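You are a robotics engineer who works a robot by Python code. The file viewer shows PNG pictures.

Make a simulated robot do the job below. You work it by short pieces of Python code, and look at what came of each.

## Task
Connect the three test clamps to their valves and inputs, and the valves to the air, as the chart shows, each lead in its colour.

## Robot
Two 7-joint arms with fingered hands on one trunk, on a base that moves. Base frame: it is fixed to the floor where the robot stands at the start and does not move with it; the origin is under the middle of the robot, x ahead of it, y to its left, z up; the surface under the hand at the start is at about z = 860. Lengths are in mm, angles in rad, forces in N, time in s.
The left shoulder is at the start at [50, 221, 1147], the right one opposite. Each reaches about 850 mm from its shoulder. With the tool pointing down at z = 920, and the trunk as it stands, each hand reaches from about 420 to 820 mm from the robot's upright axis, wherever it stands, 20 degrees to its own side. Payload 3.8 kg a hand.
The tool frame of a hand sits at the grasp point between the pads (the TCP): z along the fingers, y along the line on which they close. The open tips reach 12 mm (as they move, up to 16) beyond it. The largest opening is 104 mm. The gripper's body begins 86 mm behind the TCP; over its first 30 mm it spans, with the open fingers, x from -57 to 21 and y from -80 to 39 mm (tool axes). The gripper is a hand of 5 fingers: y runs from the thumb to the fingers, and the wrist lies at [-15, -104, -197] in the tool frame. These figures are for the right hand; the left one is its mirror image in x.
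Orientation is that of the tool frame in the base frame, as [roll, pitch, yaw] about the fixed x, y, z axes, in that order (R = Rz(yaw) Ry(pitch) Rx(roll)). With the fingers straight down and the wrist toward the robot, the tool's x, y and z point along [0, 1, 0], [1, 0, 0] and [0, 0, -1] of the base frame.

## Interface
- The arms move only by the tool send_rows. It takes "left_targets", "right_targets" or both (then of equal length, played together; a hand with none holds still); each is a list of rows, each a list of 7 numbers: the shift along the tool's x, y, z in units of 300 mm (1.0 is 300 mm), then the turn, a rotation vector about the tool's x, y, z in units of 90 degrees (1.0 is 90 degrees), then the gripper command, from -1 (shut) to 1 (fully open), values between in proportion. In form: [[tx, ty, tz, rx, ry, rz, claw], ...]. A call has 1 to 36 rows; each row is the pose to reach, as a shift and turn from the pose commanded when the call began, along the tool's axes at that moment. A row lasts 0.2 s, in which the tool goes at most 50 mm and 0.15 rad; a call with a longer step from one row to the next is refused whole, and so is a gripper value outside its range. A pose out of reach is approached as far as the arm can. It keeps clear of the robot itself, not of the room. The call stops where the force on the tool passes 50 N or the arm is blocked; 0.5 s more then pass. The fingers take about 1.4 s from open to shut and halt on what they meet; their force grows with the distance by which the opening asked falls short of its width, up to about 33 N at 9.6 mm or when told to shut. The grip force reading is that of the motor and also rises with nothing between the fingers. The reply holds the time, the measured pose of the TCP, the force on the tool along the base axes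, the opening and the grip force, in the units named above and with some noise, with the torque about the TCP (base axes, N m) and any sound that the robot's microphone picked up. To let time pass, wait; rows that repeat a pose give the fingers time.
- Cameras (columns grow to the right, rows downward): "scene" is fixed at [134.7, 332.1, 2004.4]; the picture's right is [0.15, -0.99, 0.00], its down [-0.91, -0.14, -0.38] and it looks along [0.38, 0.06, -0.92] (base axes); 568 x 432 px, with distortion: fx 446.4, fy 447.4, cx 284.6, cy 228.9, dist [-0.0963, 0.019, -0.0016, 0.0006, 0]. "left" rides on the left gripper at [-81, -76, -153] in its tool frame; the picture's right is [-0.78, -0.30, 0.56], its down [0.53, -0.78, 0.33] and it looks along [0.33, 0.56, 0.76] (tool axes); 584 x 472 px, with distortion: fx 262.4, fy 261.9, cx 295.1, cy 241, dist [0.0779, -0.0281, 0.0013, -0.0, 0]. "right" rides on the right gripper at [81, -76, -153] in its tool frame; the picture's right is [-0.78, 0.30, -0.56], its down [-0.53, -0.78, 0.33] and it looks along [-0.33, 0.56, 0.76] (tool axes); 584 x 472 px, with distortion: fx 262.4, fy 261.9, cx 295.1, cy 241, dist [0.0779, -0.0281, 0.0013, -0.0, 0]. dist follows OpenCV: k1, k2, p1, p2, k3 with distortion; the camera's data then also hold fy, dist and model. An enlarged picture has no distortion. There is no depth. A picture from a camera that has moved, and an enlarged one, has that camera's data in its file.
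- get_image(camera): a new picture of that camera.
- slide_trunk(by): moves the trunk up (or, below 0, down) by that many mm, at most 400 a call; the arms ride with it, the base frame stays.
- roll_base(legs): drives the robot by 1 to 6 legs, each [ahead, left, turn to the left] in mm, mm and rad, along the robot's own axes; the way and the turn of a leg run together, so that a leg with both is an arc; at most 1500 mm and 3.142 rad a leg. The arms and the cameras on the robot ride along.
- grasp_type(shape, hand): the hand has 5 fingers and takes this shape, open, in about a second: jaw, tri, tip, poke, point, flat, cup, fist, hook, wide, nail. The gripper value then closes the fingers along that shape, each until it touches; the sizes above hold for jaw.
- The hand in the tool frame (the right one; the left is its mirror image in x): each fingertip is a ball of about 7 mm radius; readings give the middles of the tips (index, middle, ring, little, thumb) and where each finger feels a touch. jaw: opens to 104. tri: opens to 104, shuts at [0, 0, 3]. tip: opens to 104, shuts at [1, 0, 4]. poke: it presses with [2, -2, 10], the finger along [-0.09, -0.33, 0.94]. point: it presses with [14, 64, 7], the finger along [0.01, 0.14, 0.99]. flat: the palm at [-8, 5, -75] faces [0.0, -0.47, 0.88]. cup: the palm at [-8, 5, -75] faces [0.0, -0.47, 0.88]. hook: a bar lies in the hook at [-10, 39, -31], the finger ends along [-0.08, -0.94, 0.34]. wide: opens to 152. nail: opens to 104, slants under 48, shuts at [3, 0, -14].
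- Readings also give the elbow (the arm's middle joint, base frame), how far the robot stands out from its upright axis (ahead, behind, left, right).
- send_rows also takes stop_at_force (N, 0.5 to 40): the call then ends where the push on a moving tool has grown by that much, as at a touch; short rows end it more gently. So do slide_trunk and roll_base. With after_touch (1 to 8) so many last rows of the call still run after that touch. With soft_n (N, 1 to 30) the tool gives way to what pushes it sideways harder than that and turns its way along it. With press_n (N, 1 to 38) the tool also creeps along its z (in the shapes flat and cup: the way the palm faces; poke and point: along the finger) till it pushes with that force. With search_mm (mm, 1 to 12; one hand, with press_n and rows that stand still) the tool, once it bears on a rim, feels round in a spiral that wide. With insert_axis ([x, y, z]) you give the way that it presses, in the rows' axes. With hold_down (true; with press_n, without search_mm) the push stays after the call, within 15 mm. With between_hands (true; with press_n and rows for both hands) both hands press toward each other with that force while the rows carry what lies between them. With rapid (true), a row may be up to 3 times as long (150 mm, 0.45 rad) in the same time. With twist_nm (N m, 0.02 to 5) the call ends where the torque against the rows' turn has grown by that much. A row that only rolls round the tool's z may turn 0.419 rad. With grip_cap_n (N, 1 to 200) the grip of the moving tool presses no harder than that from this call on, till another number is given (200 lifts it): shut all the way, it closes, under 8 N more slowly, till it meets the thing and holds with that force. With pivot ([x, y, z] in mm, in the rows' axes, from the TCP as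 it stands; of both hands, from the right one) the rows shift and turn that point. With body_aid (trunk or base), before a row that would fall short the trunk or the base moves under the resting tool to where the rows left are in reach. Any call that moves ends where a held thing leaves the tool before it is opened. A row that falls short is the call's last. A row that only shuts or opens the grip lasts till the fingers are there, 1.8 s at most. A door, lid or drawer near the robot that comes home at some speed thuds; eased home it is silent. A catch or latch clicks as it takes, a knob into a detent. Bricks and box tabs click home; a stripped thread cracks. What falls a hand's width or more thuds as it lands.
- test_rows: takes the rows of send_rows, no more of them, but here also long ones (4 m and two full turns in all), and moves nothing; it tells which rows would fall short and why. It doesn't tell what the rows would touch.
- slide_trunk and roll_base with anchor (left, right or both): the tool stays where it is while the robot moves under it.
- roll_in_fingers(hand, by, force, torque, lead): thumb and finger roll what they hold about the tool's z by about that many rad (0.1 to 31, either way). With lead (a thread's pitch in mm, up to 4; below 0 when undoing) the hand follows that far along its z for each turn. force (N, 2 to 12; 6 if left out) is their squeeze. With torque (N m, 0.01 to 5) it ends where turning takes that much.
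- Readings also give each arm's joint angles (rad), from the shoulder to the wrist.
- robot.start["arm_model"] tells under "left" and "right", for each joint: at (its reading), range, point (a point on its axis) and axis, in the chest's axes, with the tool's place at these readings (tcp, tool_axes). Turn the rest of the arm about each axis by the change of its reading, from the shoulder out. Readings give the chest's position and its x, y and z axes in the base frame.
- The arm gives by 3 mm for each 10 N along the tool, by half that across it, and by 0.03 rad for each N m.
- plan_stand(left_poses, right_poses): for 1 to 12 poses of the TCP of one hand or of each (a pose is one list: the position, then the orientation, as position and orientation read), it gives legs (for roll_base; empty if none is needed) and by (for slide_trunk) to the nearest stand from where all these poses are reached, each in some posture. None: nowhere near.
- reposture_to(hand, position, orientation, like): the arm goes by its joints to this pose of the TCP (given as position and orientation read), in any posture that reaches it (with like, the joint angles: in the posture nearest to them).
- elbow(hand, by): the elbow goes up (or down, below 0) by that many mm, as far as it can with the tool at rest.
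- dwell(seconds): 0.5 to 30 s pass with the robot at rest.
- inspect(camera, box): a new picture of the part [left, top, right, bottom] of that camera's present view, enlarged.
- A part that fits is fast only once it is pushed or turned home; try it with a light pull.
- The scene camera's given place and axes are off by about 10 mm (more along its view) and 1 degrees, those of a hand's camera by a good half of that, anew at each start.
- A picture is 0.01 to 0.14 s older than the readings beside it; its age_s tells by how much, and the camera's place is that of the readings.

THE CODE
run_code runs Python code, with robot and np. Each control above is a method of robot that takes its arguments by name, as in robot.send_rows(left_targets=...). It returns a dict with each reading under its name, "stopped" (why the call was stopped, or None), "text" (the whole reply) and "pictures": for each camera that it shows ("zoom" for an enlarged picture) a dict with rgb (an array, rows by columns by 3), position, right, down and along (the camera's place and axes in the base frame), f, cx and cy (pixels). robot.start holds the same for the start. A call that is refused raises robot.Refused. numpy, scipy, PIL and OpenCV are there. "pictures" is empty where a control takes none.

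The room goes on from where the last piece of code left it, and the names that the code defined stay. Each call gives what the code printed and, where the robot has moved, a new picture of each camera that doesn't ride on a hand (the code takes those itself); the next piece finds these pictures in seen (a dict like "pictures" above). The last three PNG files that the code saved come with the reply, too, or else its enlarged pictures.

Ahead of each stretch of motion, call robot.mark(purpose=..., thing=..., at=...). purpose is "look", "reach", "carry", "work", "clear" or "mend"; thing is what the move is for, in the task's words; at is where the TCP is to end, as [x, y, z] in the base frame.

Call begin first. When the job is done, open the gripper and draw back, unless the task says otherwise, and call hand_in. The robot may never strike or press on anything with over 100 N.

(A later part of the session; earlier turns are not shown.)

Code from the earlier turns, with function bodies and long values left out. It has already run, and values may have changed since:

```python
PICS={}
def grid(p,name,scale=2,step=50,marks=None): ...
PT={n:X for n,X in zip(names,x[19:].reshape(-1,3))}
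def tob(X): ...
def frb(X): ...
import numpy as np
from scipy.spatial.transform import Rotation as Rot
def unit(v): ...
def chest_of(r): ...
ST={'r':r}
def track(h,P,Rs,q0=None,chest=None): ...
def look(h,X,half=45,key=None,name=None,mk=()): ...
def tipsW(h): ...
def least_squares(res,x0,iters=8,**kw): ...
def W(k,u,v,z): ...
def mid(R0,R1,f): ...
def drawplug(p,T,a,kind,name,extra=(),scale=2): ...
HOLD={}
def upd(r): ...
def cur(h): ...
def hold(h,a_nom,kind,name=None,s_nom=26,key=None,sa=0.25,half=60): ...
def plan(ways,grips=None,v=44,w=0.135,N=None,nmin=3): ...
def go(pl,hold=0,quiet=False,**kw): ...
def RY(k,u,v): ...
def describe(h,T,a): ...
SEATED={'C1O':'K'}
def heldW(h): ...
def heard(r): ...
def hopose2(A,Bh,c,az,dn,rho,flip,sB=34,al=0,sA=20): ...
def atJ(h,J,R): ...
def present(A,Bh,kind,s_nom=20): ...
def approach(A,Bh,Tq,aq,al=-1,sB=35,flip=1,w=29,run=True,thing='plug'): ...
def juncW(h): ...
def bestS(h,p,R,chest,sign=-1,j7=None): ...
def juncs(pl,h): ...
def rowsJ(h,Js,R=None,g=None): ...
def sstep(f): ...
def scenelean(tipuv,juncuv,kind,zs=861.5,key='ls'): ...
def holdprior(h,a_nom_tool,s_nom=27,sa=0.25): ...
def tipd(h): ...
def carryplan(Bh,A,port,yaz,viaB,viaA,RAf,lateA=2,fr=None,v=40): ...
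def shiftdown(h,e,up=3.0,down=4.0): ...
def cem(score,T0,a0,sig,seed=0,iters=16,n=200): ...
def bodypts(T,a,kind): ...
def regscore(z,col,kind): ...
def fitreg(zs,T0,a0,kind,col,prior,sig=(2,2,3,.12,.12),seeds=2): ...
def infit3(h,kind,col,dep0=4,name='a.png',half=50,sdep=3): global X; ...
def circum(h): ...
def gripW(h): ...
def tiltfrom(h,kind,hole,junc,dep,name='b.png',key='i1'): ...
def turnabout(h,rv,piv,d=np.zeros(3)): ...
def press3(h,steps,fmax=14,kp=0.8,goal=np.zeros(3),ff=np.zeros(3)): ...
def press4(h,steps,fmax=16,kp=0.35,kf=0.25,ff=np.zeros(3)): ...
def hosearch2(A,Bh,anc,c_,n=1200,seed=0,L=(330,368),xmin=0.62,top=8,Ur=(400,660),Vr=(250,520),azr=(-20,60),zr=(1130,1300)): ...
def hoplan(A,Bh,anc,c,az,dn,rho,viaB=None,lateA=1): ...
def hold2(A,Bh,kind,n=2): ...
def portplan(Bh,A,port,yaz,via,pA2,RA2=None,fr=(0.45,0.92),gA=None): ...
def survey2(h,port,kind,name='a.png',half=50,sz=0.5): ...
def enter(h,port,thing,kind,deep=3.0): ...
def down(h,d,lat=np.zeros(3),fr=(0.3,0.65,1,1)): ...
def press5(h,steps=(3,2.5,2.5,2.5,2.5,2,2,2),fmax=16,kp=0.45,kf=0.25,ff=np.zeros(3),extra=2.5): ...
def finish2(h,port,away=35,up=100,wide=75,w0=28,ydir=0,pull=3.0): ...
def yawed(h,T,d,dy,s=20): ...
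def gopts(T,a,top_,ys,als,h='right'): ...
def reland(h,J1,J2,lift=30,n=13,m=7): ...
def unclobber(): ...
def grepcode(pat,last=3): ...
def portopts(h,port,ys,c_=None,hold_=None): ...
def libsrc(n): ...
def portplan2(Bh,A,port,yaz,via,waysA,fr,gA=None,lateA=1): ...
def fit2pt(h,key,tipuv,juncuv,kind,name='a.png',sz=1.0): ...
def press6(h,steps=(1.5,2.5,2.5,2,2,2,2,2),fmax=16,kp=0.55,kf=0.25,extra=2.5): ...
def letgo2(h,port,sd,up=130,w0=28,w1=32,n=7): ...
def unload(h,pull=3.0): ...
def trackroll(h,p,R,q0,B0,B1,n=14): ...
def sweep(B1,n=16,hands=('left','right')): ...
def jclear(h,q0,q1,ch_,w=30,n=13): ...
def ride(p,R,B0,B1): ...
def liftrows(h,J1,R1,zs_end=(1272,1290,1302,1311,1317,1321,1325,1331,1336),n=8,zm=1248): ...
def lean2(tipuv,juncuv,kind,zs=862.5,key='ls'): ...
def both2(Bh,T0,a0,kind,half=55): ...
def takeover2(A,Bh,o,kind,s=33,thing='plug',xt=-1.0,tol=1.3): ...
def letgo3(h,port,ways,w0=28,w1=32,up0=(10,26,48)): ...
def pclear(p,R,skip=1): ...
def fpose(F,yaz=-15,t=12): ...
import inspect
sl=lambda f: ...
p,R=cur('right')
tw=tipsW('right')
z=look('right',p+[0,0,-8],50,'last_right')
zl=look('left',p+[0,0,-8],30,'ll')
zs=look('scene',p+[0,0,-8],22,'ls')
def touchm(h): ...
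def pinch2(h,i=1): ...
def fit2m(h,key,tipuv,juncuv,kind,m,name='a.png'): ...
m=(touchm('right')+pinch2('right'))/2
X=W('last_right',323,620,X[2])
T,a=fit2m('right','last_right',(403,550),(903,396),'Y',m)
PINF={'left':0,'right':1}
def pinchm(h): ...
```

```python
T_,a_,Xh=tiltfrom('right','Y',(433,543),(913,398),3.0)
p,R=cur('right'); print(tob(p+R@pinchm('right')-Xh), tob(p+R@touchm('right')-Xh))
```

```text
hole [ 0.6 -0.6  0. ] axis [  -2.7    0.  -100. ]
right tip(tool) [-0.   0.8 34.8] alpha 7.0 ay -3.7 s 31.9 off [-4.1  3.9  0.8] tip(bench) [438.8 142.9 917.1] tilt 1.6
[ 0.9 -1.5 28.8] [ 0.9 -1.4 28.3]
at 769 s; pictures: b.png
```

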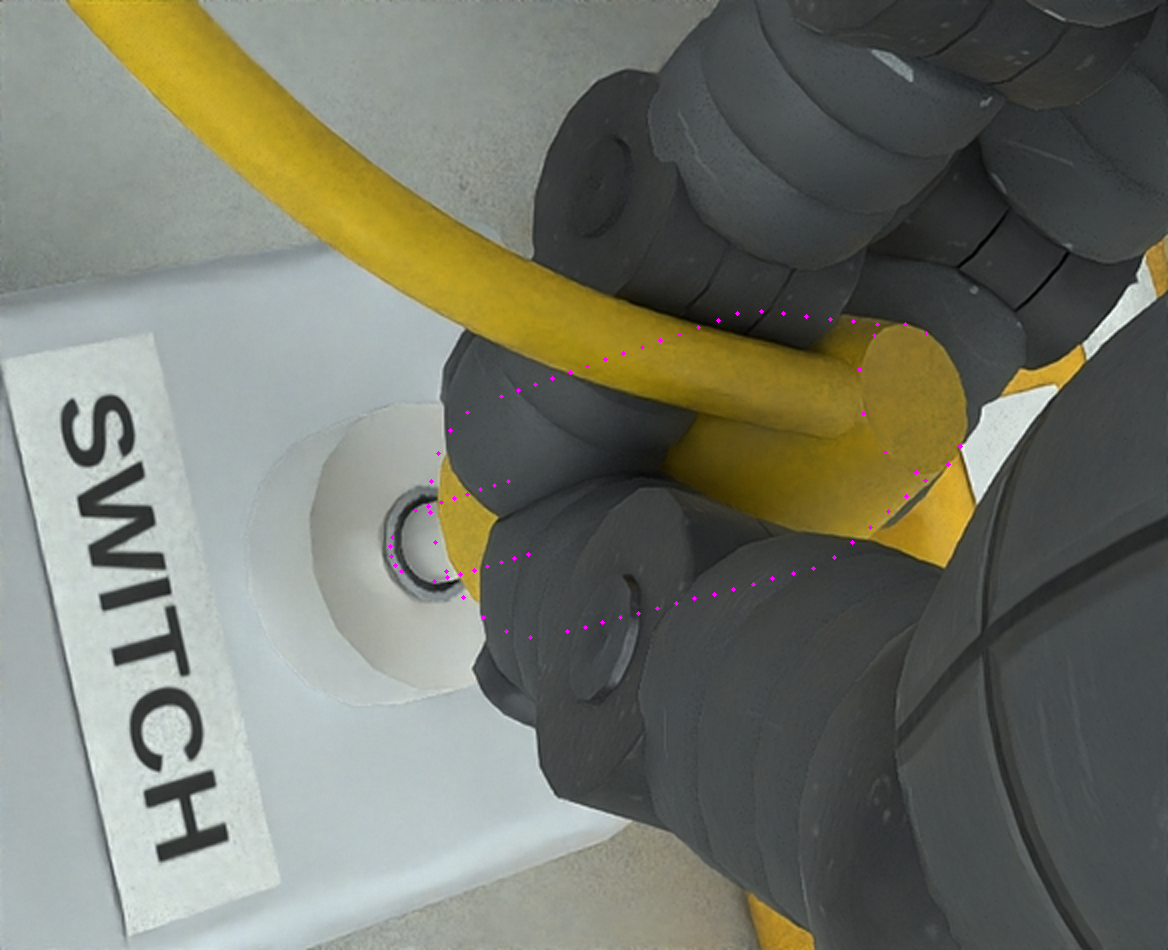

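```python
X=Xh
ok=press6('right',steps=(2,2.5,2.5,2.5,2,2,2,2,2)); print(ok)
z=look('right',X+[0,0,18],50,'i1'); drawplug(z,*heldW('right'),'Y','a.png',[X])
```

```text
tip [-3.2  0.4 -4.2] grip [-2.3 -0.1] [-5.4  1.3  3.3] F [ 1.5 -1.   1.9] g 18.3 None []
tip [-1.2 -0.1 -4.9] grip [-0.3 -0.6] [-5.4  1.3  3.3] F [ 0.2 -0.4  2.8] g 18.3 None []
tip [-0.9  1.3 -8. ] grip [0.  0.8] [-5.4  1.3  3.3] F [-0.2 -0.7  3.2] g 18.4 None []
tip [ 0.   0.3 -7.7] grip [ 0.8 -0.2] [-5.4  1.3  3.3] F [-0.5 -0.5  7.4] g 17.8 None []
tip [-0.3  2.1 -9.5] grip [0.4 1.6] [-5.4  1.3  3.3] F [-0.3 -1.   9.7] g 17.3 None []
tip [ -1.   -0.1 -10.5] grip [-0.4 -0.6] [-5.4  1.3  3.3] F [ 0.  -0.7 11.4] g 17.8 None []
tip [ -1.8  -0.1 -13.6] grip [-1.1 -0.5] [-5.2  1.4  3.8] F [ 0.2 -1.   9.5] g 17.6 None ['heard: snap']
tip [ -0.6  -0.2 -15. ] grip [ 0.  -0.5] [-5.2  1.4  3.8] F [-2.5 -0.6 12.1] g 18.2 None []
True
at 775 s; pictures: scene, a.png
```

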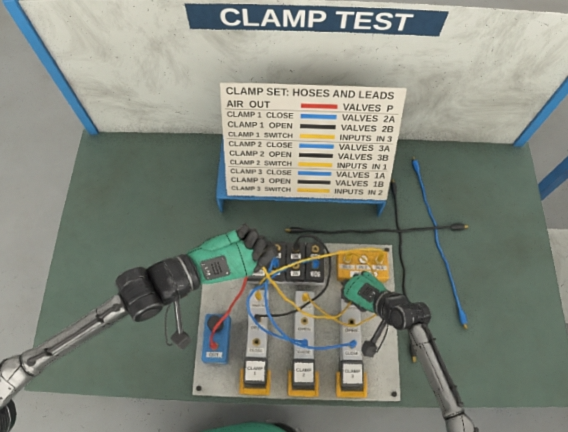

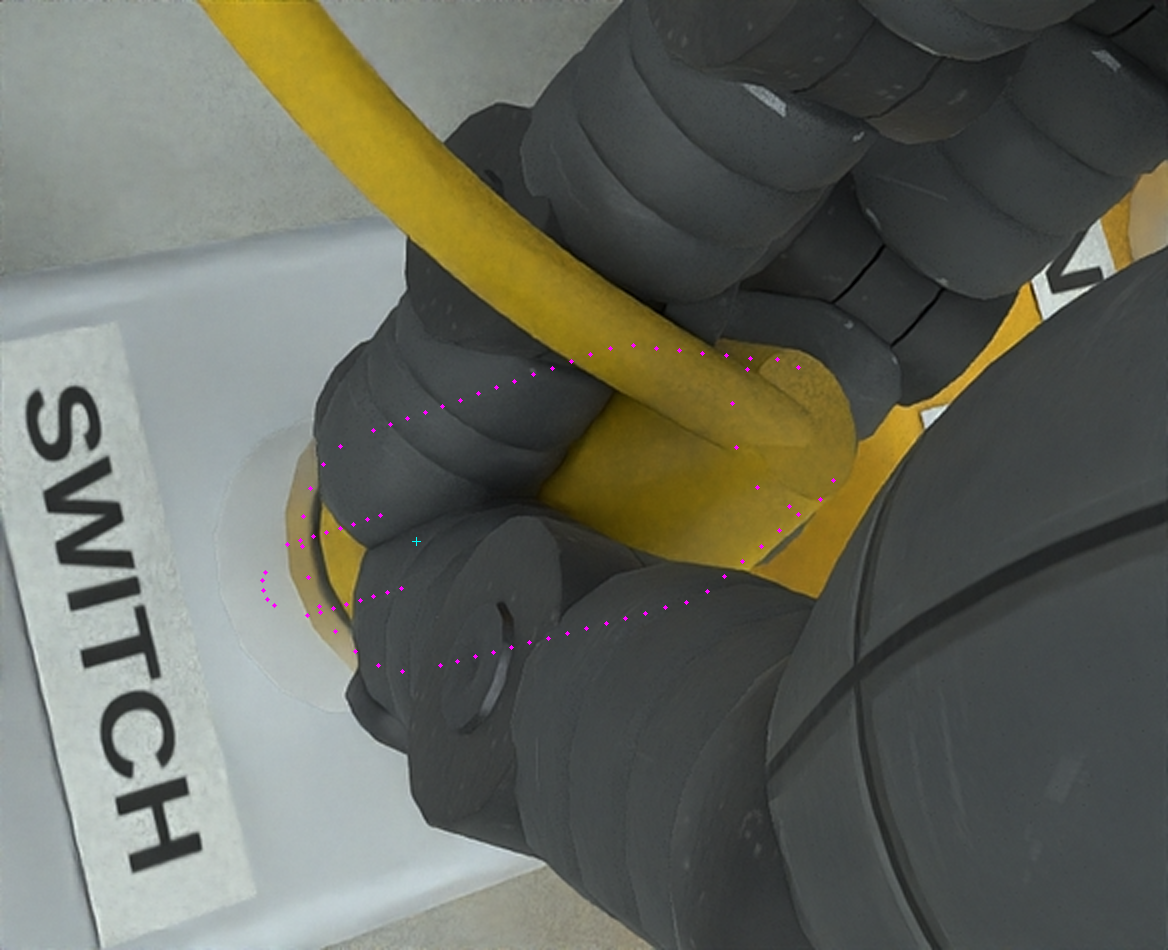

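```python
unload('right',5); SEATED['C3S']='Y3'
print(SEATED)
hold('left',HOLD['left'][1],'Y','a.png',s_nom=20)
```

```text
pull: tip [ -1.4  -1.1 -12.9] F [-0.3  0.   2.2] []
{'C1O': 'K', '2B': 'K', 'AIR': 'R', 'P': 'R', 'C2C': 'B', '3A': 'B', 'C2S': 'Y', 'IN1': 'Y', 'C3C': 'blue', '1A': 'blue', 'C1S': 'yellow', 'IN3': 'yellow', 'C3S': 'Y3'}
score 48 left tip(tool) [ 16.1   0.2 -15.5] alpha -92.3 ay 1.7 s 20.7 off [-0.   1.4  0. ] tip(bench) [ 452.1  369.9 1298.7] tilt 134.6
at 776 s; pictures: scene, a.png
```

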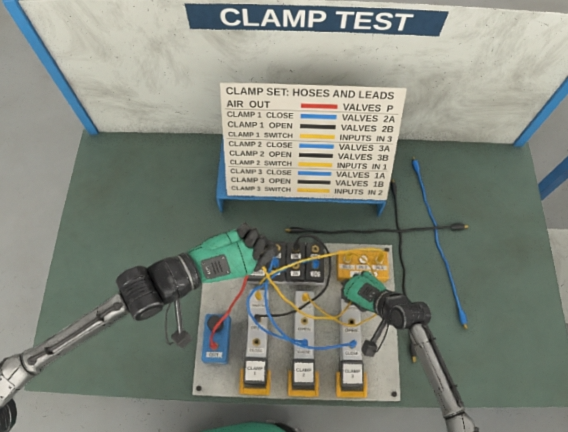

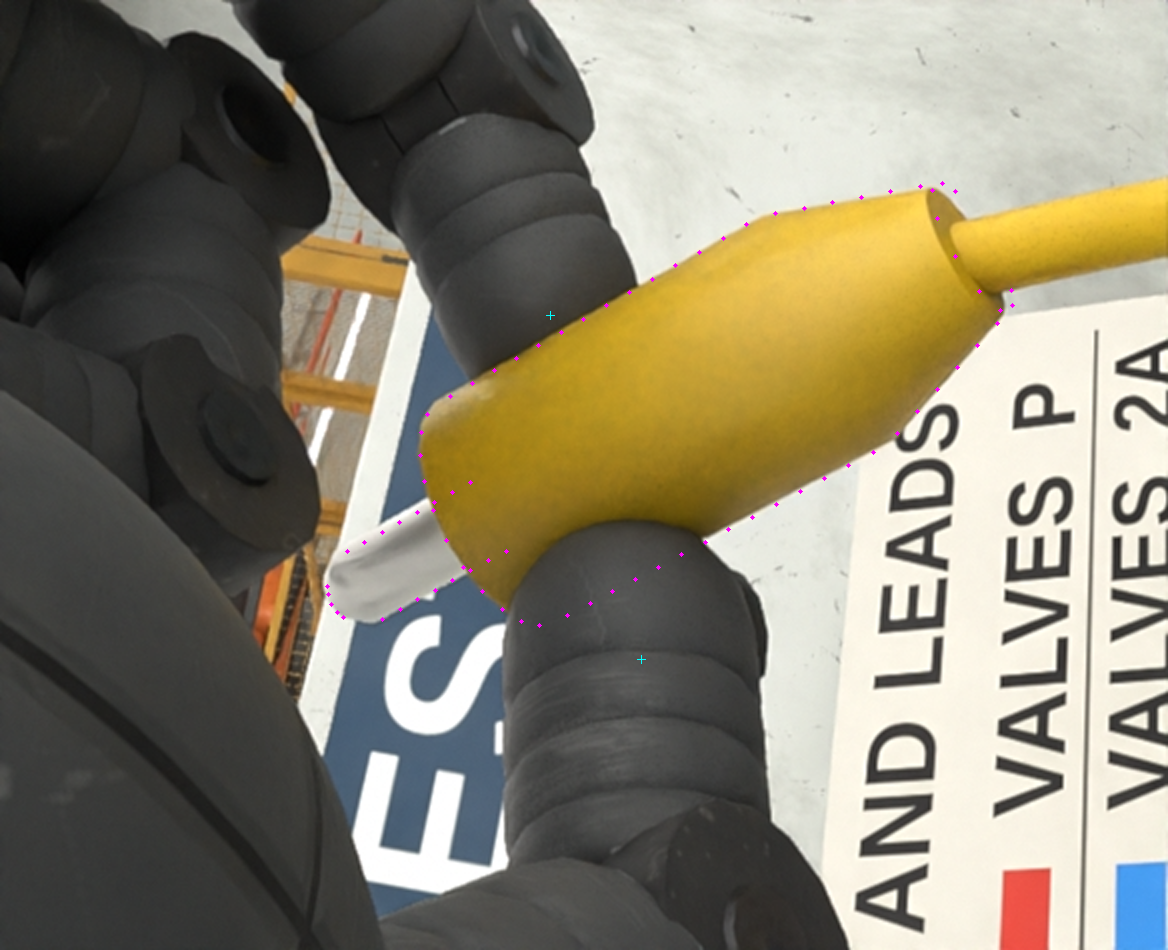

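```python
anc=PT['C3S']+[0,0,37]; ch=chest_of(ST['r'])
res=hosearch2('left','right',anc,ch,n=700,Ur=(420,620),Vr=(280,470),azr=(0,60),zr=(1160,1300))
```

```text
(0.31, 0.68, 0.69, [450.0, 420.0, 1200.0], 50.0, 30.0, 10.0, 363, [0.8, -0.6, -0.1], 59, [-0.7, -0.7, 2.3], [2.2, -1.3, -1.8])
(0.25, 0.65, 0.61, [470.0, 410.0, 1180.0], 50.0, 10.0, 10.0, 333, [0.7, -0.6, -0.5], 44, [-1.1, -0.5, 2.4], [2.3, -1.2, -2.2])
(0.21, 0.72, 0.57, [480.0, 430.0, 1210.0], 60.0, 10.0, 20.0, 367, [0.7, -0.5, -0.5], 90, [-0.5, -0.7, 2.1], [2.2, -1.4, -2.1])
(0.19, 0.54, 0.61, [480.0, 360.0, 1230.0], 50.0, 30.0, 20.0, 348, [0.8, -0.6, 0.0], 76, [-0.4, -0.7, 2.5], [2.2, -1.4, -1.8])
(0.18, 0.55, 0.59, [450.0, 360.0, 1260.0], 50.0, 20.0, 10.0, 368, [0.9, -0.5, -0.1], 78, [-0.6, -0.8, 2.4], [2.2, -1.4, -1.9])
(0.15, 0.61, 0.54, [450.0, 400.0, 1220.0], 60.0, 20.0, 10.0, 357, [0.8, -0.5, -0.3], 56, [-0.6, -1.0, 2.3], [2.3, -1.5, -2.1])
(0.13, 0.65, 0.53, [460.0, 430.0, 1200.0], 60.0, 30.0, 10.0, 368, [0.8, -0.5, -0.2], 50, [-0.6, -1.0, 2.4], [2.3, -1.5, -2.0])
(0.13, 0.47, 0.57, [470.0, 330.0, 1270.0], 50.0, 20.0, 20.0, 362, [0.8, -0.6, -0.0], 99, [-0.3, -0.6, 2.3], [2.2, -1.4, -1.8])
at 776 s; pictures: none, as the robot has not moved
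```

```python
r=letgo2('right','C3S',[8,-14,0],up=120); PINF['right']=0
print(ST['r']['right_fingertips'])
pl,pA=hoplan('left','right',anc,np.array([468,400,1212.]),46,25,13)
z=look('scene',frb([470,200,980]),90,'s1'); grid(z,'a.png')
```

```text
t 777.0 None [] right [433.5 144.  941. ] F [0.5, -0.4, -0.3] w 26.8 g 0.0 tips [9.0, 20.5, 4.2] [-0.1, -21.7, 3.2] touch []
["right joints allow a turn about the tool's z of: [2.094, -1.222]"]
err [1.2 1.3 0.8] 0.004 t 778.9 None [] right [ 444.   128.3 1062.7] F [-0.7, 0.7, 0.2] w 29.7 g 0.1 tips [8.8, 23.7, 4.2] [0.2, -24.3, 3.5] touch []
[[8.8, 23.7, 4.2], [-8.9, 22.2, 3.8], [-25.1, -7.0, -54.9], [-36.1, -7.8, -62.3], [0.2, -24.3, 3.5]]
left N 16 clear 0 (99.0, 'table', [-2.0, 15.0, -14.0]) track (0.21, 0.44, 96) [1.68, 0.27, -1.64, 1.62, 2.42, 0.7, -0.47]
right N 16 clear 0 (99.0, 'table', [8.5, 23.357142857142858, 3.0]) track (0.42, 0.57, 39) [1.18, 1.01, -0.28, 1.51, 2.25, -1.39, -1.84]
arm-arm 15 57
every row is in reach
left fingertips at the last pose, as now bent (base frame): [[421.0, 452.0, 1224.0], [390.0, 489.0, 1216.0], [393.0, 505.0, 1208.0], [395.0, 517.0, 1202.0], [410.0, 448.0, 1202.0]]
right fingertips at the last pose, as now bent (base frame): [[397.0, 406.0, 1273.0], [405.0, 409.0, 1289.0], [402.0, 348.0, 1320.0], [404.0, 344.0, 1332.0], [435.0, 377.0, 1271.0]]
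[372, 372, 371, 371, 370, 369, 367, 366, 364, 362, 360, 358, 357, 356, 355, 354]
[(48, 219), (60, 206), (76, 192), (90, 183), (103, 178), (113, 173), (120, 165), (123, 156), (122, 144), (119, 132), (113, 119), (103, 107), (91, 94), (68, 74), (51, 61), (46, 57)]
[[57, 99], [73, 99], [99, 99], [124, 99], [148, 99], [168, 99], [187, 99], [200, 99], [214, 99], [226, 99], [236, 99], [242, 99], [240, 99], [218, 99], [201, 99], [195, 99]]
at 779 s; pictures: scene, a.png
```

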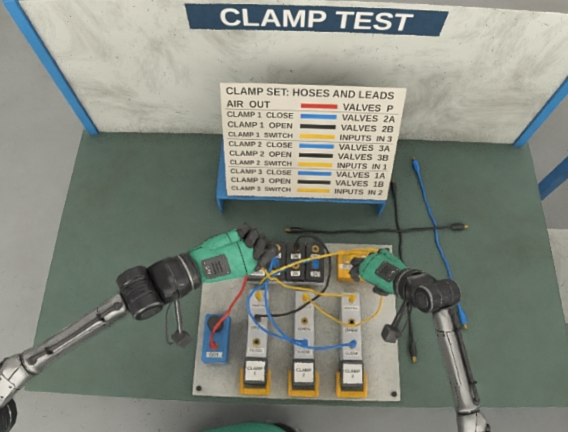

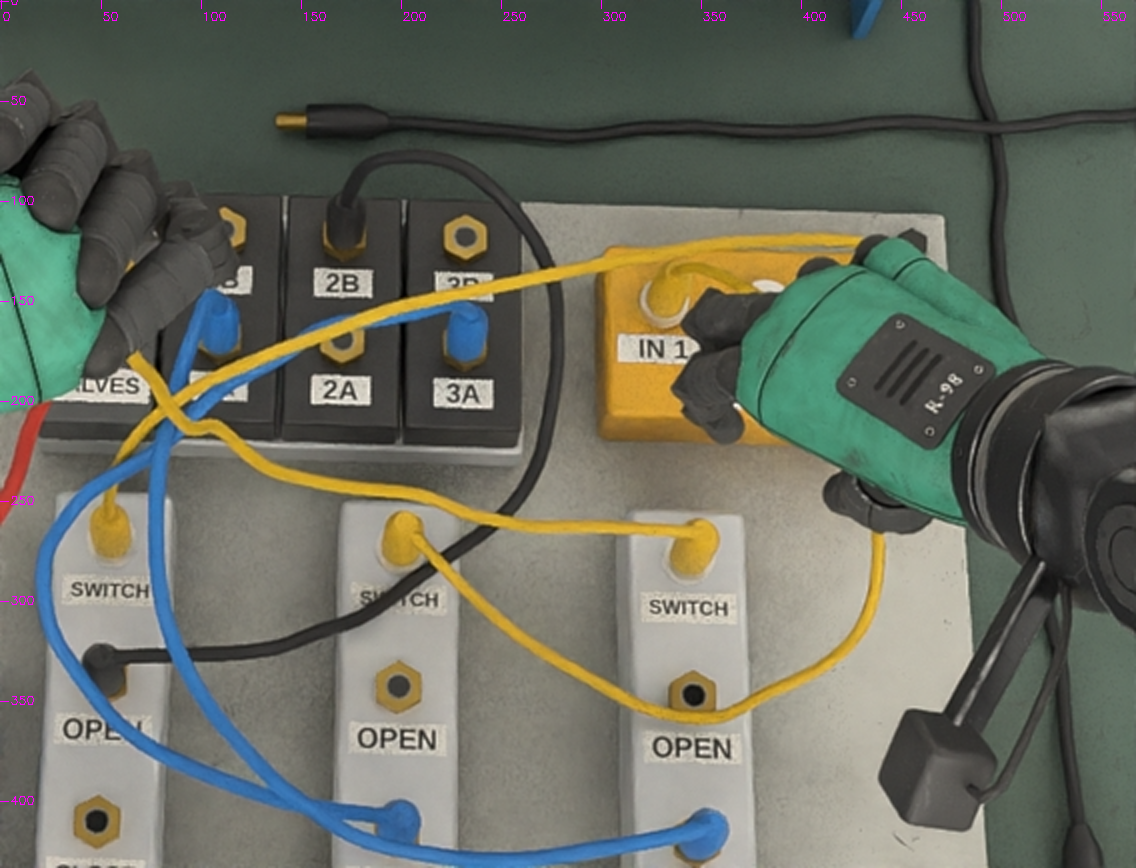

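```python
print([j['range'] for j in robot.start['arm_model']['left']['joints']] if 'joints' in robot.start['arm_model']['left'] else robot.start['arm_model']['left'])
print(ST['r']['left_joint angles'])
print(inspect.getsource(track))
def hotrack(A,Bh,anc,c,az,dn,rho,fm=0.5,dR=None):
    A_,B_,a_=hopose2(A,Bh,c,az,dn,rho,1); pA,RA=A_; pL,RL=cur(A)
    Jm=(juncW(A)+pA+RA@(HOLD[A][0]-HOLD[A][1]*50))/2; Jm=anc+unit(Jm-anc)*0.5*(np.linalg.norm(juncW(A)-anc)+np.linalg.norm(frb(c)-a_*30-anc))
    Rm=mid(RL,RA,0.5)
    if dR is not None: Rm=Rot.from_rotvec(dR).as_matrix()@Rm
    pl=plan({A:[atJ(A,tob(Jm),Rm),(pA,RA)]},N=16); Q,info=track(A,*pl[A][:2]); return info,Q
for c,az,dn,rho in [((468,400,1212),46,25,13),((450,420,1200),50,30,10),((470,385,1215),38,22,16),((450,400,1220),58,22,10),((460,430,1200),60,30,10)]:
    info,Q=hotrack('left','right',anc,np.array(c,float),az,dn,rho); print(c,az,dn,rho,info,Q[::3,4:].round(1).tolist())
```

```text
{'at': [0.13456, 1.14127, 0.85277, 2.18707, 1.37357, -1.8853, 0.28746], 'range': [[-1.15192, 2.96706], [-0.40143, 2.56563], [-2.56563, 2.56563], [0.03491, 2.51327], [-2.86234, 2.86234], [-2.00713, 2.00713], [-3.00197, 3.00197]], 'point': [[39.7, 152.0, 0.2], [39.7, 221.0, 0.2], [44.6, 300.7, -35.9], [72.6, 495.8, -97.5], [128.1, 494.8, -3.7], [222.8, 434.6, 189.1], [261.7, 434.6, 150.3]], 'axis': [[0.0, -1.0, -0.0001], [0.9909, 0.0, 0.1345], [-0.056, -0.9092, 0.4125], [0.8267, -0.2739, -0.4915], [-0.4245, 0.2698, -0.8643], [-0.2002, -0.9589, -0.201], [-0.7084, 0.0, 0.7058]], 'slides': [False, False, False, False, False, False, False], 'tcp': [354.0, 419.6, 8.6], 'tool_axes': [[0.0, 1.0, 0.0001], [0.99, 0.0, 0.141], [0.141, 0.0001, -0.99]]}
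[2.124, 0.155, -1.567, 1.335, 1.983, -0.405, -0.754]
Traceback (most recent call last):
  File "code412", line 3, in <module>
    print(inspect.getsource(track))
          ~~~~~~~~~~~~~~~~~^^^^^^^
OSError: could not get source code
at 779 s; pictures: none, as the robot has not moved
```

```python
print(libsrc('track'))
def hotrack(A,Bh,anc,c,az,dn,rho,fm=0.5,dR=None):
    A_,B_,a_=hopose2(A,Bh,c,az,dn,rho,1); pA,RA=A_; pL,RL=cur(A)
    Jm=(juncW(A)+pA+RA@(HOLD[A][0]-HOLD[A][1]*50))/2; Jm=anc+unit(Jm-anc)*0.5*(np.linalg.norm(juncW(A)-anc)+np.linalg.norm(frb(c)-a_*30-anc))
    Rm=mid(RL,RA,0.5)
    if dR is not None: Rm=Rot.from_rotvec(dR).as_matrix()@Rm
    pl=plan({A:[atJ(A,tob(Jm),Rm),(pA,RA)]},N=16); Q,info=track(A,*pl[A][:2]); return info,Q
for c,az,dn,rho in [((468,400,1212),46,25,13),((450,420,1200),50,30,10),((470,385,1215),38,22,16),((450,400,1220),58,22,10),((460,430,1200),60,30,10)]:
    info,Q=hotrack('left','right',anc,np.array(c,float),az,dn,rho); print(c,az,dn,rho,info,Q[::3,4:].round(1).tolist())
grepcode('452,372,1205')
```

```text
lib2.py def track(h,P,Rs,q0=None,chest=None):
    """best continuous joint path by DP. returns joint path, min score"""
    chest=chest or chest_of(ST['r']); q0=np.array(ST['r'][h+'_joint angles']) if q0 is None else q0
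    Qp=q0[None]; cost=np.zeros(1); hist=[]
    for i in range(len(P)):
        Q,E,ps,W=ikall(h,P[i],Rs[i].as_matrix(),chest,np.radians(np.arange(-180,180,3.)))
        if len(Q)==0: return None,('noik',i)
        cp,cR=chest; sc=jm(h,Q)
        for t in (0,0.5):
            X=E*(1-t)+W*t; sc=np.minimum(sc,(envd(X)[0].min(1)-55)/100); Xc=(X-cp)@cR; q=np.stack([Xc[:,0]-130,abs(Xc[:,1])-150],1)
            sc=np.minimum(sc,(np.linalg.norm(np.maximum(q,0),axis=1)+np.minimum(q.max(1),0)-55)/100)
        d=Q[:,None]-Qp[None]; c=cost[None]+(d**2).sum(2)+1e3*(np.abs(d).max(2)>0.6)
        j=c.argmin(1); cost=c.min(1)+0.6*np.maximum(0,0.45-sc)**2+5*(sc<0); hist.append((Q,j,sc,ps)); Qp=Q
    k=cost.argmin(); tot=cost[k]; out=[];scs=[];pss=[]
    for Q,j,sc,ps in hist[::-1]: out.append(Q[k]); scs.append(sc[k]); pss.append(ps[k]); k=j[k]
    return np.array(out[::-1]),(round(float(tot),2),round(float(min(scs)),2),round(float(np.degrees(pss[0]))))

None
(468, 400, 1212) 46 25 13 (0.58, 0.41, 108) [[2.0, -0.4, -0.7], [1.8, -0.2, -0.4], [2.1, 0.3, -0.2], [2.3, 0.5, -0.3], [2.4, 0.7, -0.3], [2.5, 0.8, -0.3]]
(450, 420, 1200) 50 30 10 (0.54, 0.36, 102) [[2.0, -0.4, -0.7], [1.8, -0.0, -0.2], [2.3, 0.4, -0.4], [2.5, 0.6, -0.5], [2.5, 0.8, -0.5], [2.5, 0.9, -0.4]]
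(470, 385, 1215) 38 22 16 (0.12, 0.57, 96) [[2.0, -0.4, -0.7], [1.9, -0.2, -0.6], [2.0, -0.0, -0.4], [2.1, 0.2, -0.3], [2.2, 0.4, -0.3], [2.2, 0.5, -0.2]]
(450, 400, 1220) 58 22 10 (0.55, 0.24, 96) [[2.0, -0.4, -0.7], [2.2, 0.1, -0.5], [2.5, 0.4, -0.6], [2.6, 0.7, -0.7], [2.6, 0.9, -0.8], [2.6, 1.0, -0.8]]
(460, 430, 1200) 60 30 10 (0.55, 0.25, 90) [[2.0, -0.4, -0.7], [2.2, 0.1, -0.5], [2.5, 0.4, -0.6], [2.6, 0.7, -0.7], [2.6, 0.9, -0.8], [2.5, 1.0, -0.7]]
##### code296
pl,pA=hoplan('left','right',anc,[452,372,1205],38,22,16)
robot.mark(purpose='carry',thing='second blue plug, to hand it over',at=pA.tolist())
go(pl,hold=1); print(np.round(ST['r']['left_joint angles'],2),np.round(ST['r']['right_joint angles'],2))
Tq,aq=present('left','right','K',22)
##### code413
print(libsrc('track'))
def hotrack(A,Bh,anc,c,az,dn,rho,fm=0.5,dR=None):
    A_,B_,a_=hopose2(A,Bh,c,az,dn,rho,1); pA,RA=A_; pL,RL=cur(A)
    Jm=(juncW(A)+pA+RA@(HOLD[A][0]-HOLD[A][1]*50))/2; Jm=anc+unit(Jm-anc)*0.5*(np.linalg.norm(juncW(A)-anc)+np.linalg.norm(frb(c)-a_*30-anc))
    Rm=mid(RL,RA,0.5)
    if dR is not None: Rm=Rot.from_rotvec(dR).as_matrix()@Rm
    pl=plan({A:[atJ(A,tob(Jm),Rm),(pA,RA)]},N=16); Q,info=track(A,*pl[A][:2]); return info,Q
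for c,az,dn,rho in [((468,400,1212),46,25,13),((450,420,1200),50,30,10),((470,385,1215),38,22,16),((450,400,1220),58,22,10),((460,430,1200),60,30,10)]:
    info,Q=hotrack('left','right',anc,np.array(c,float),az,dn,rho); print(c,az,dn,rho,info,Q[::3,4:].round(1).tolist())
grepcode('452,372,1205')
at 779 s; pictures: none, as the robot has not moved
```

```python
pl,pA=hoplan('left','right',anc,np.array([490,385,1218.]),41,23,15)
A_,B_,a_=hopose2('left','right',np.array([490,385,1218.]),41,23,15,1); J=frb([490,385,1218.])-a_*30; print(B_[1].T@unit(anc-J),np.linalg.norm(anc-J),bestS('right',*B_,ch))
anc3=PT['C3C']+[0,0,37]; A_,B_,a_=hopose2('left','right',np.array([452,372,1205.]),38,22,16,1); J=frb([452,372,1205.])-a_*30; print(B_[1].T@unit(anc3-J),np.linalg.norm(anc3-J))
```

```text
left N 15 clear 0 (99.0, 'table', [-2.0, 15.0, -14.0]) track (0.16, 0.56, 87) [1.59, 0.2, -1.49, 1.45, 2.24, 0.43, -0.41]
right N 15 clear 0 (99.0, 'table', [8.5, 23.38095238095238, 3.0]) track (0.43, 0.59, 42) [1.13, 1.08, -0.28, 1.53, 2.27, -1.28, -1.85]
arm-arm 14 57
every row is in reach
left fingertips at the last pose, as now bent (base frame): [[444.0, 439.0, 1230.0], [418.0, 479.0, 1223.0], [422.0, 495.0, 1217.0], [426.0, 507.0, 1212.0], [433.0, 437.0, 1207.0]]
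right fingertips at the last pose, as now bent (base frame): [[416.0, 393.0, 1277.0], [424.0, 395.0, 1293.0], [415.0, 333.0, 1321.0], [417.0, 328.0, 1333.0], [451.0, 360.0, 1274.0]]
[372, 372, 371, 370, 369, 367, 365, 363, 360, 358, 355, 353, 352, 351, 351]
[(49, 219), (62, 204), (79, 189), (94, 179), (107, 174), (117, 167), (123, 159), (124, 148), (122, 136), (116, 122), (107, 109), (94, 97), (70, 76), (51, 61), (46, 57)]
[[58, 99], [75, 99], [104, 99], [131, 99], [155, 99], [177, 99], [195, 99], [209, 99], [223, 99], [234, 99], [242, 99], [244, 99], [229, 99], [211, 99], [204, 99]]
[ 0.8 -0.6 -0.1] 352.65911184886636 (0.79, array([ 1. ,  1. , -0.2,  1.7,  2.1, -1.2, -1.8]))
[ 0.8 -0.5 -0.3] 348.29875964802625
at 779 s; pictures: scene
```

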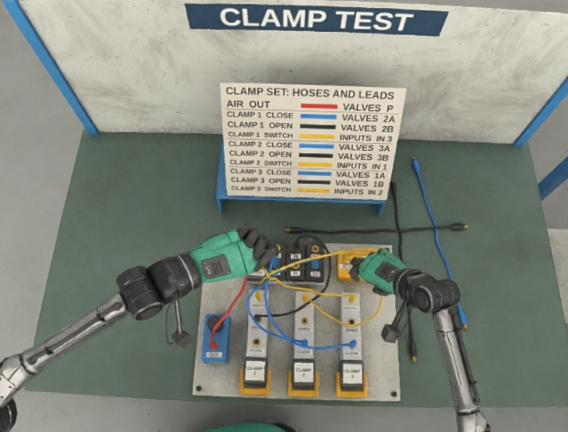

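```python
robot.mark(purpose='carry',thing='second yellow plug, to hand it over',at=pA.tolist())
go(pl,hold=1); print(np.round(ST['r']['left_joint angles'],2),np.round(ST['r']['right_joint angles'],2))
Tq,aq=present('left','right','Y',21)
```

```text
["left joints allow a turn about the tool's z of: [2.094, -0.349]", "right joints allow a turn about the tool's z of: [1.396, -1.745]"]
err [-1.4  1.1 -0. ] 0.008 t 782.8 None [] right [ 476.1  318.9 1280.5] F [0.5, 0.3, -0.1] w 36.6 g 0.0 tips [9.2, 26.8, 3.9] [-1.1, -27.5, 3.3] touch []
err [0.8 0.2 0.9] 0.002 t 782.8 None [] left [ 500.   373.7 1215. ] F [0.1, -0.5, -0.5] w 9.4 g 11.8 tips [-4.7, 10.8, -14.0] [-4.4, -14.4, -15.5] touch [[-3.7, 7.5, -14.5], [-3.8, -8.9, -15.4]]
[ 1.6  0.2 -1.6  1.4  2.2  0.5 -0.3] [ 1.4  1.2 -0.7  1.5  2.5 -1.2 -2. ]
score 41 left tip(tool) [ 16.3   0.2 -15.9] alpha -94.0 ay 1.1 s 20.9 off [-0.   1.6  0.3] tip(bench) [ 501.5  396.9 1210.4] tilt 69.2
both: score 63 [ 2.   0.3 -0.2] [ 60.3  70.8 -36.8]
right tip(tool) [49.4 26.5 93.1] alpha 2.8 ay 5.8 s 94.1 off [45.2 17.4 -4. ] tip(bench) [ 503.6  397.2 1210.2] tilt 68.4
at 783 s; pictures: scene, a.png, b.png
```

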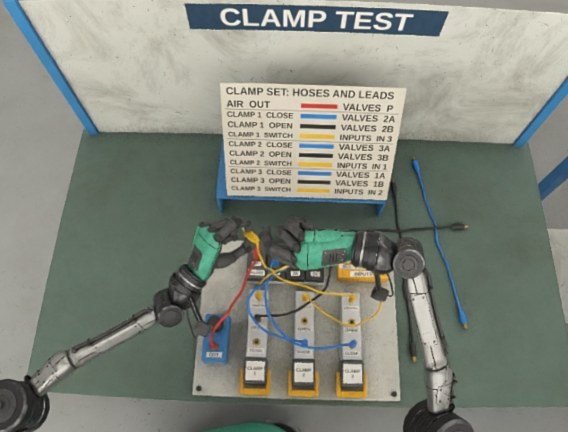

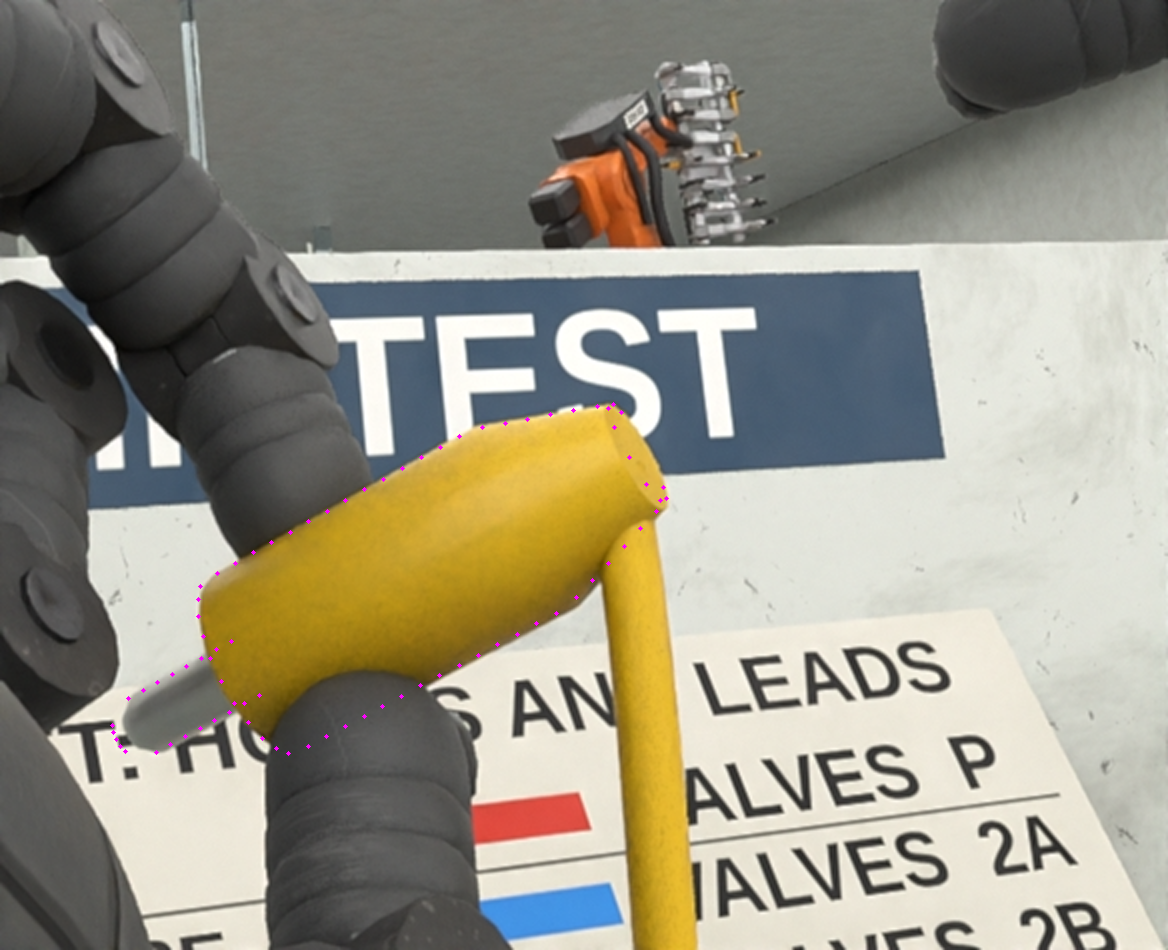

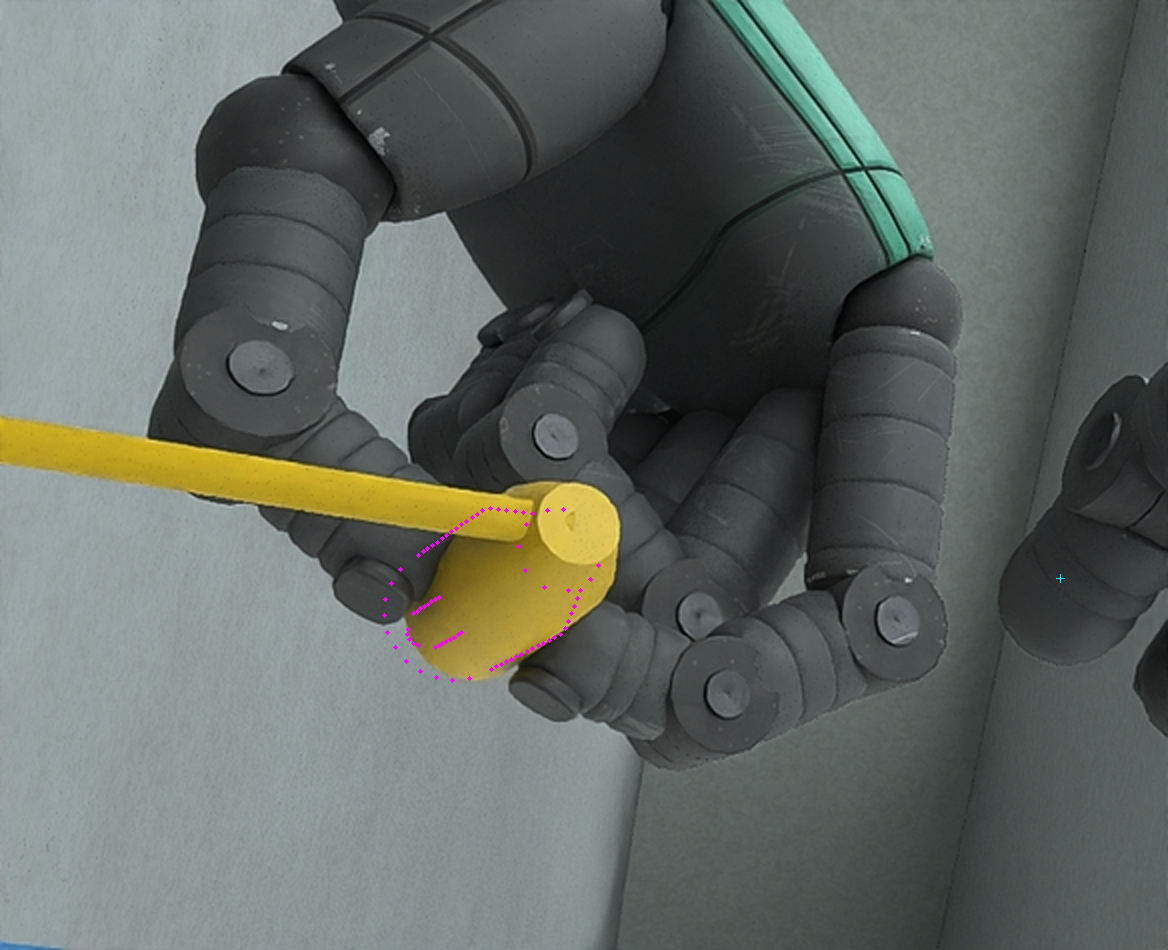

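```python
Tq,aq=heldW('left'); Tq=Tq+frb([0.5,0.5,0])
pl=approach('left','right',Tq,aq,sB=35,thing='second yellow plug')
o=both2('right',Tq,aq,'Y')
```

```text
right N 8 clear 0 (99.0, 'table', [8.5, 26.017857142857146, 3.0]) track (0.05, 0.36, 57) [1.11, 1.14, -0.52, 1.62, 2.4, -1.09, -1.99]
arm-arm 7 11
every row is in reach
right fingertips at the last pose, as now bent (base frame): [[408.0, 447.0, 1221.0], [416.0, 449.0, 1237.0], [413.0, 385.0, 1265.0], [414.0, 380.0, 1277.0], [449.0, 411.0, 1217.0]]
["right joints allow a turn about the tool's z of: [1.571, -1.745]"]
err [-0.8 -1.   1.2] 0.005 t 785.0 None [] right [ 476.7  373.5 1224.3] F [1.1, -0.4, 0.5] w 27.2 g 0.0 tips [9.4, 21.0, 4.2] [-0.2, -23.3, 4.1] touch []
t 785.0 None [] left [ 500.   373.8 1215. ] F [0.8, -0.5, -0.2] w 10.1 g 11.7 tips [-3.5, 9.9, -14.5] [-4.4, -14.4, -15.5] touch [[-3.6, 6.8, -15.4], [-4.5, -8.9, -15.1]]
score 31 right tip(tool) [-0.7 -1.7 35.8] alpha 1.4 ay -3.8 s 31.6 off [-1.3  1.3  0.1] tip(bench) [ 502.2  395.7 1209.5] tilt 66.0
score 29 right tip(tool) [-1.7 -1.  36. ] alpha -0.3 ay 0.4 s 31.8 off [-1.4 -0.3 -0. ] tip(bench) [ 502.3  396.4 1210.5] tilt 68.8
at 785 s; pictures: scene, a.png, b.png
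```

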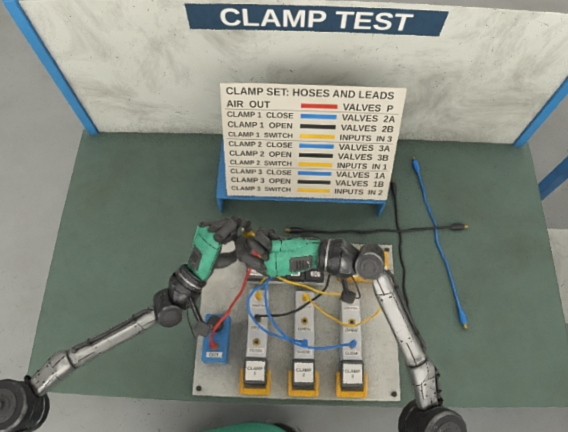

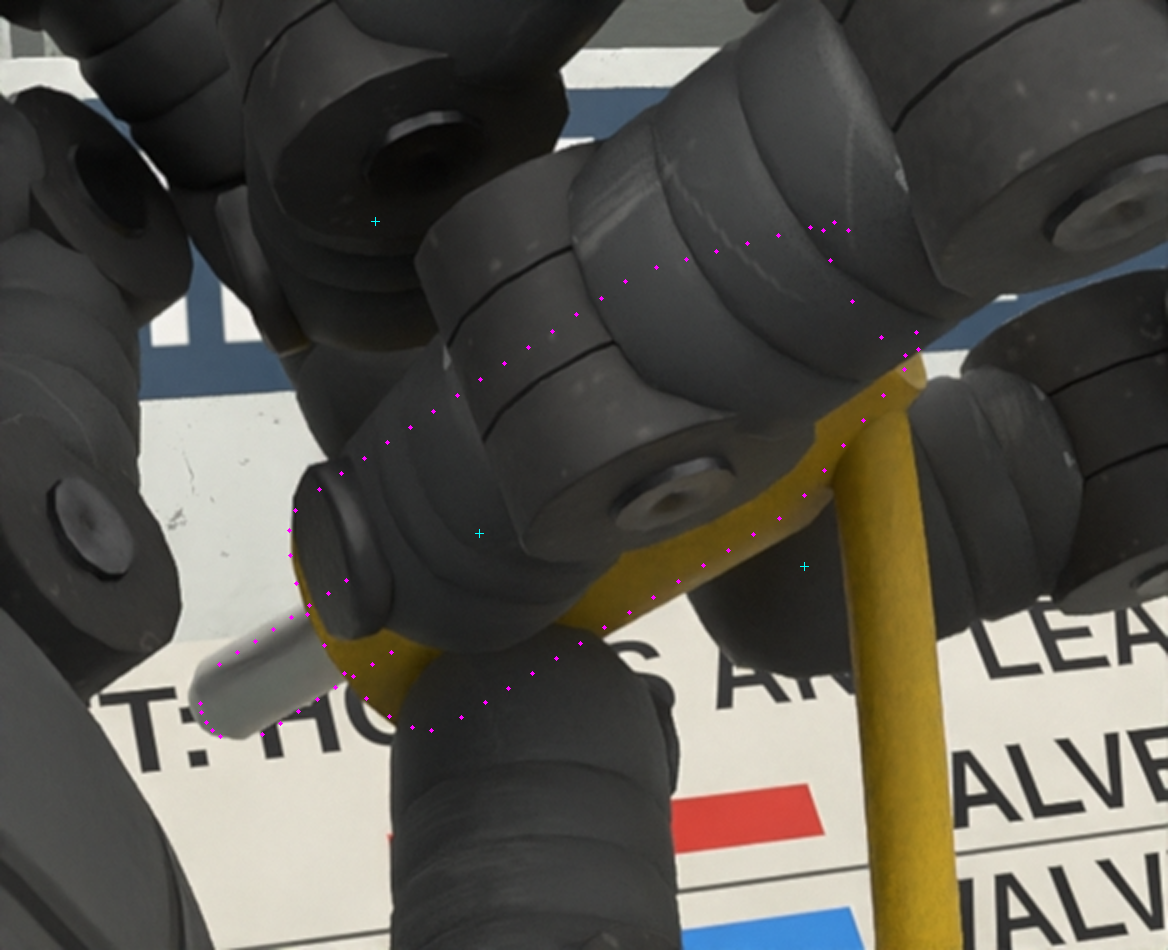

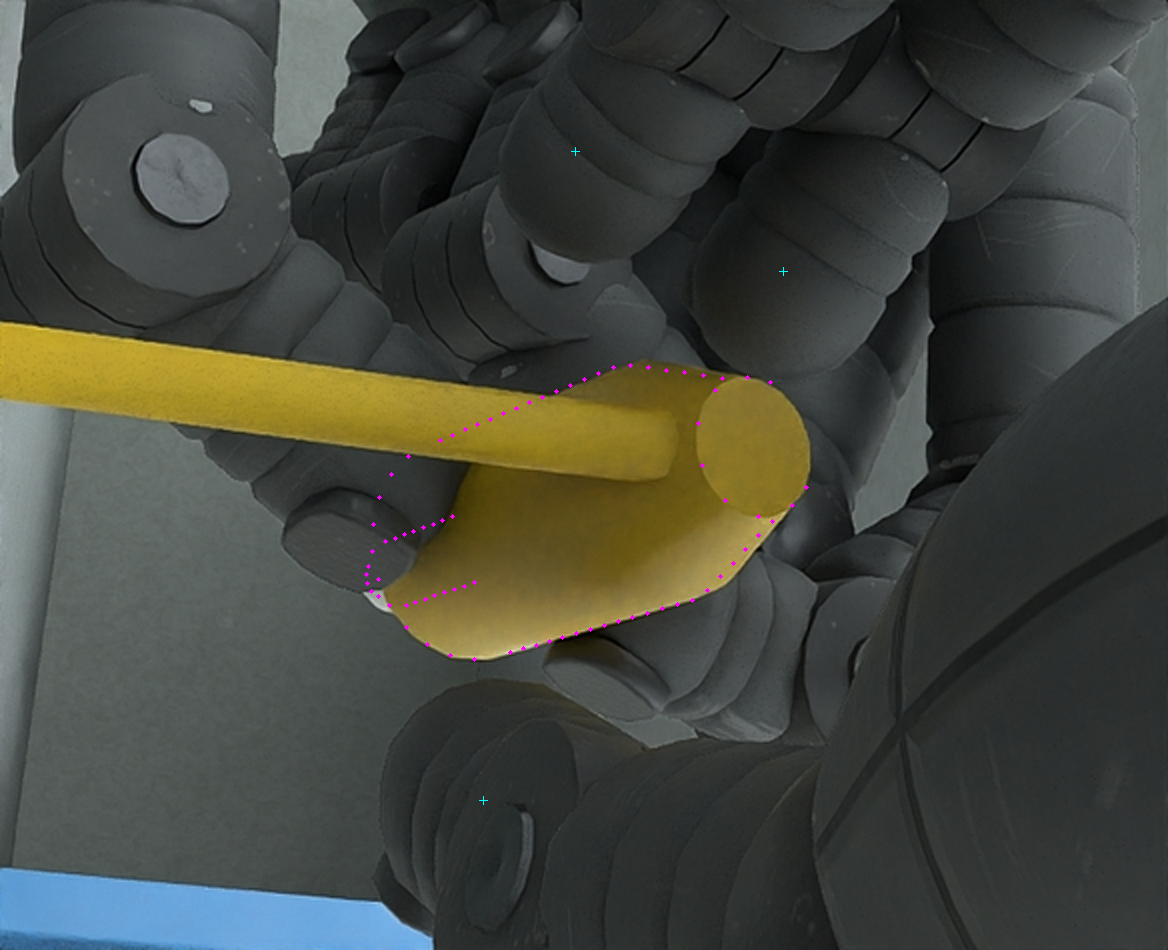

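```python
ok=takeover2('left','right',o,'Y',thing='second yellow plug',xt=-0.7); print(ok)
```

```text
corr [-0.6 -0.4 -1.2]
t 786.3 None [] right [ 478.4  372.6 1223.4] F [1.2, 0.6, -0.5] w 6.5 g 12.8 tips [10.4, 9.8, 4.1] [-0.8, -11.4, 2.9] touch [[6.1, 6.4, 4.0], [-5.4, 6.5, 4.1], [0.4, -6.4, 3.3]]
t 786.3 None [] left [ 499.6  373.8 1215.2] F [-1.5, 1.0, -0.3] w 9.9 g 11.9 tips [-4.6, 11.2, -16.1] [-4.4, -14.4, -15.5] touch [[-4.6, 6.5, -13.5], [-4.1, -8.8, -14.7]]
[0.9 1.3 3.7]
t 787.8 None [] left [ 500.   373.8 1214.6] F [0.5, 0.3, 1.1] w 29.9 g 0.0 tips [-1.5, 22.2, -14.5] [-2.6, -22.7, -14.1] touch []
t 787.8 None [] right [ 477.6  372.1 1223.6] F [0.3, 0.2, 0.0] w 5.3 g 17.9 tips [10.4, 9.8, 4.1] [-0.1, -9.7, 3.6] touch [[6.1, 6.1, 4.4], [-7.2, 8.5, 4.7], [0.1, -4.8, 3.4]]
right tip(tool) [-1.1 -1.2 36.3] alpha 0.5 ay -1.7 s 32.6 off [-1.5 -0.6 -0. ] tip(bench) [ 502.3  396.  1210. ] tilt 67.4
score 54 right tip(tool) [-3.7 -1.4 34.6] alpha -2.8 ay -4.9 s 31.1 off [-2.3  1.  -0. ] tip(bench) [ 502.4  394.9 1212.9] tilt 69.7
score 55 right tip(tool) [-3.7 -1.4 34.6] alpha -2.6 ay -5.2 s 31.1 off [-2.4  1.1 -0. ] tip(bench) [ 502.5  394.9 1212.9] tilt 69.4
(array([-0.1,  2.9,  3.7]), np.float64(12.555527928277057)) [15.2 12.1 11.2]
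True
at 788 s; pictures: scene, a.png, b.png
```

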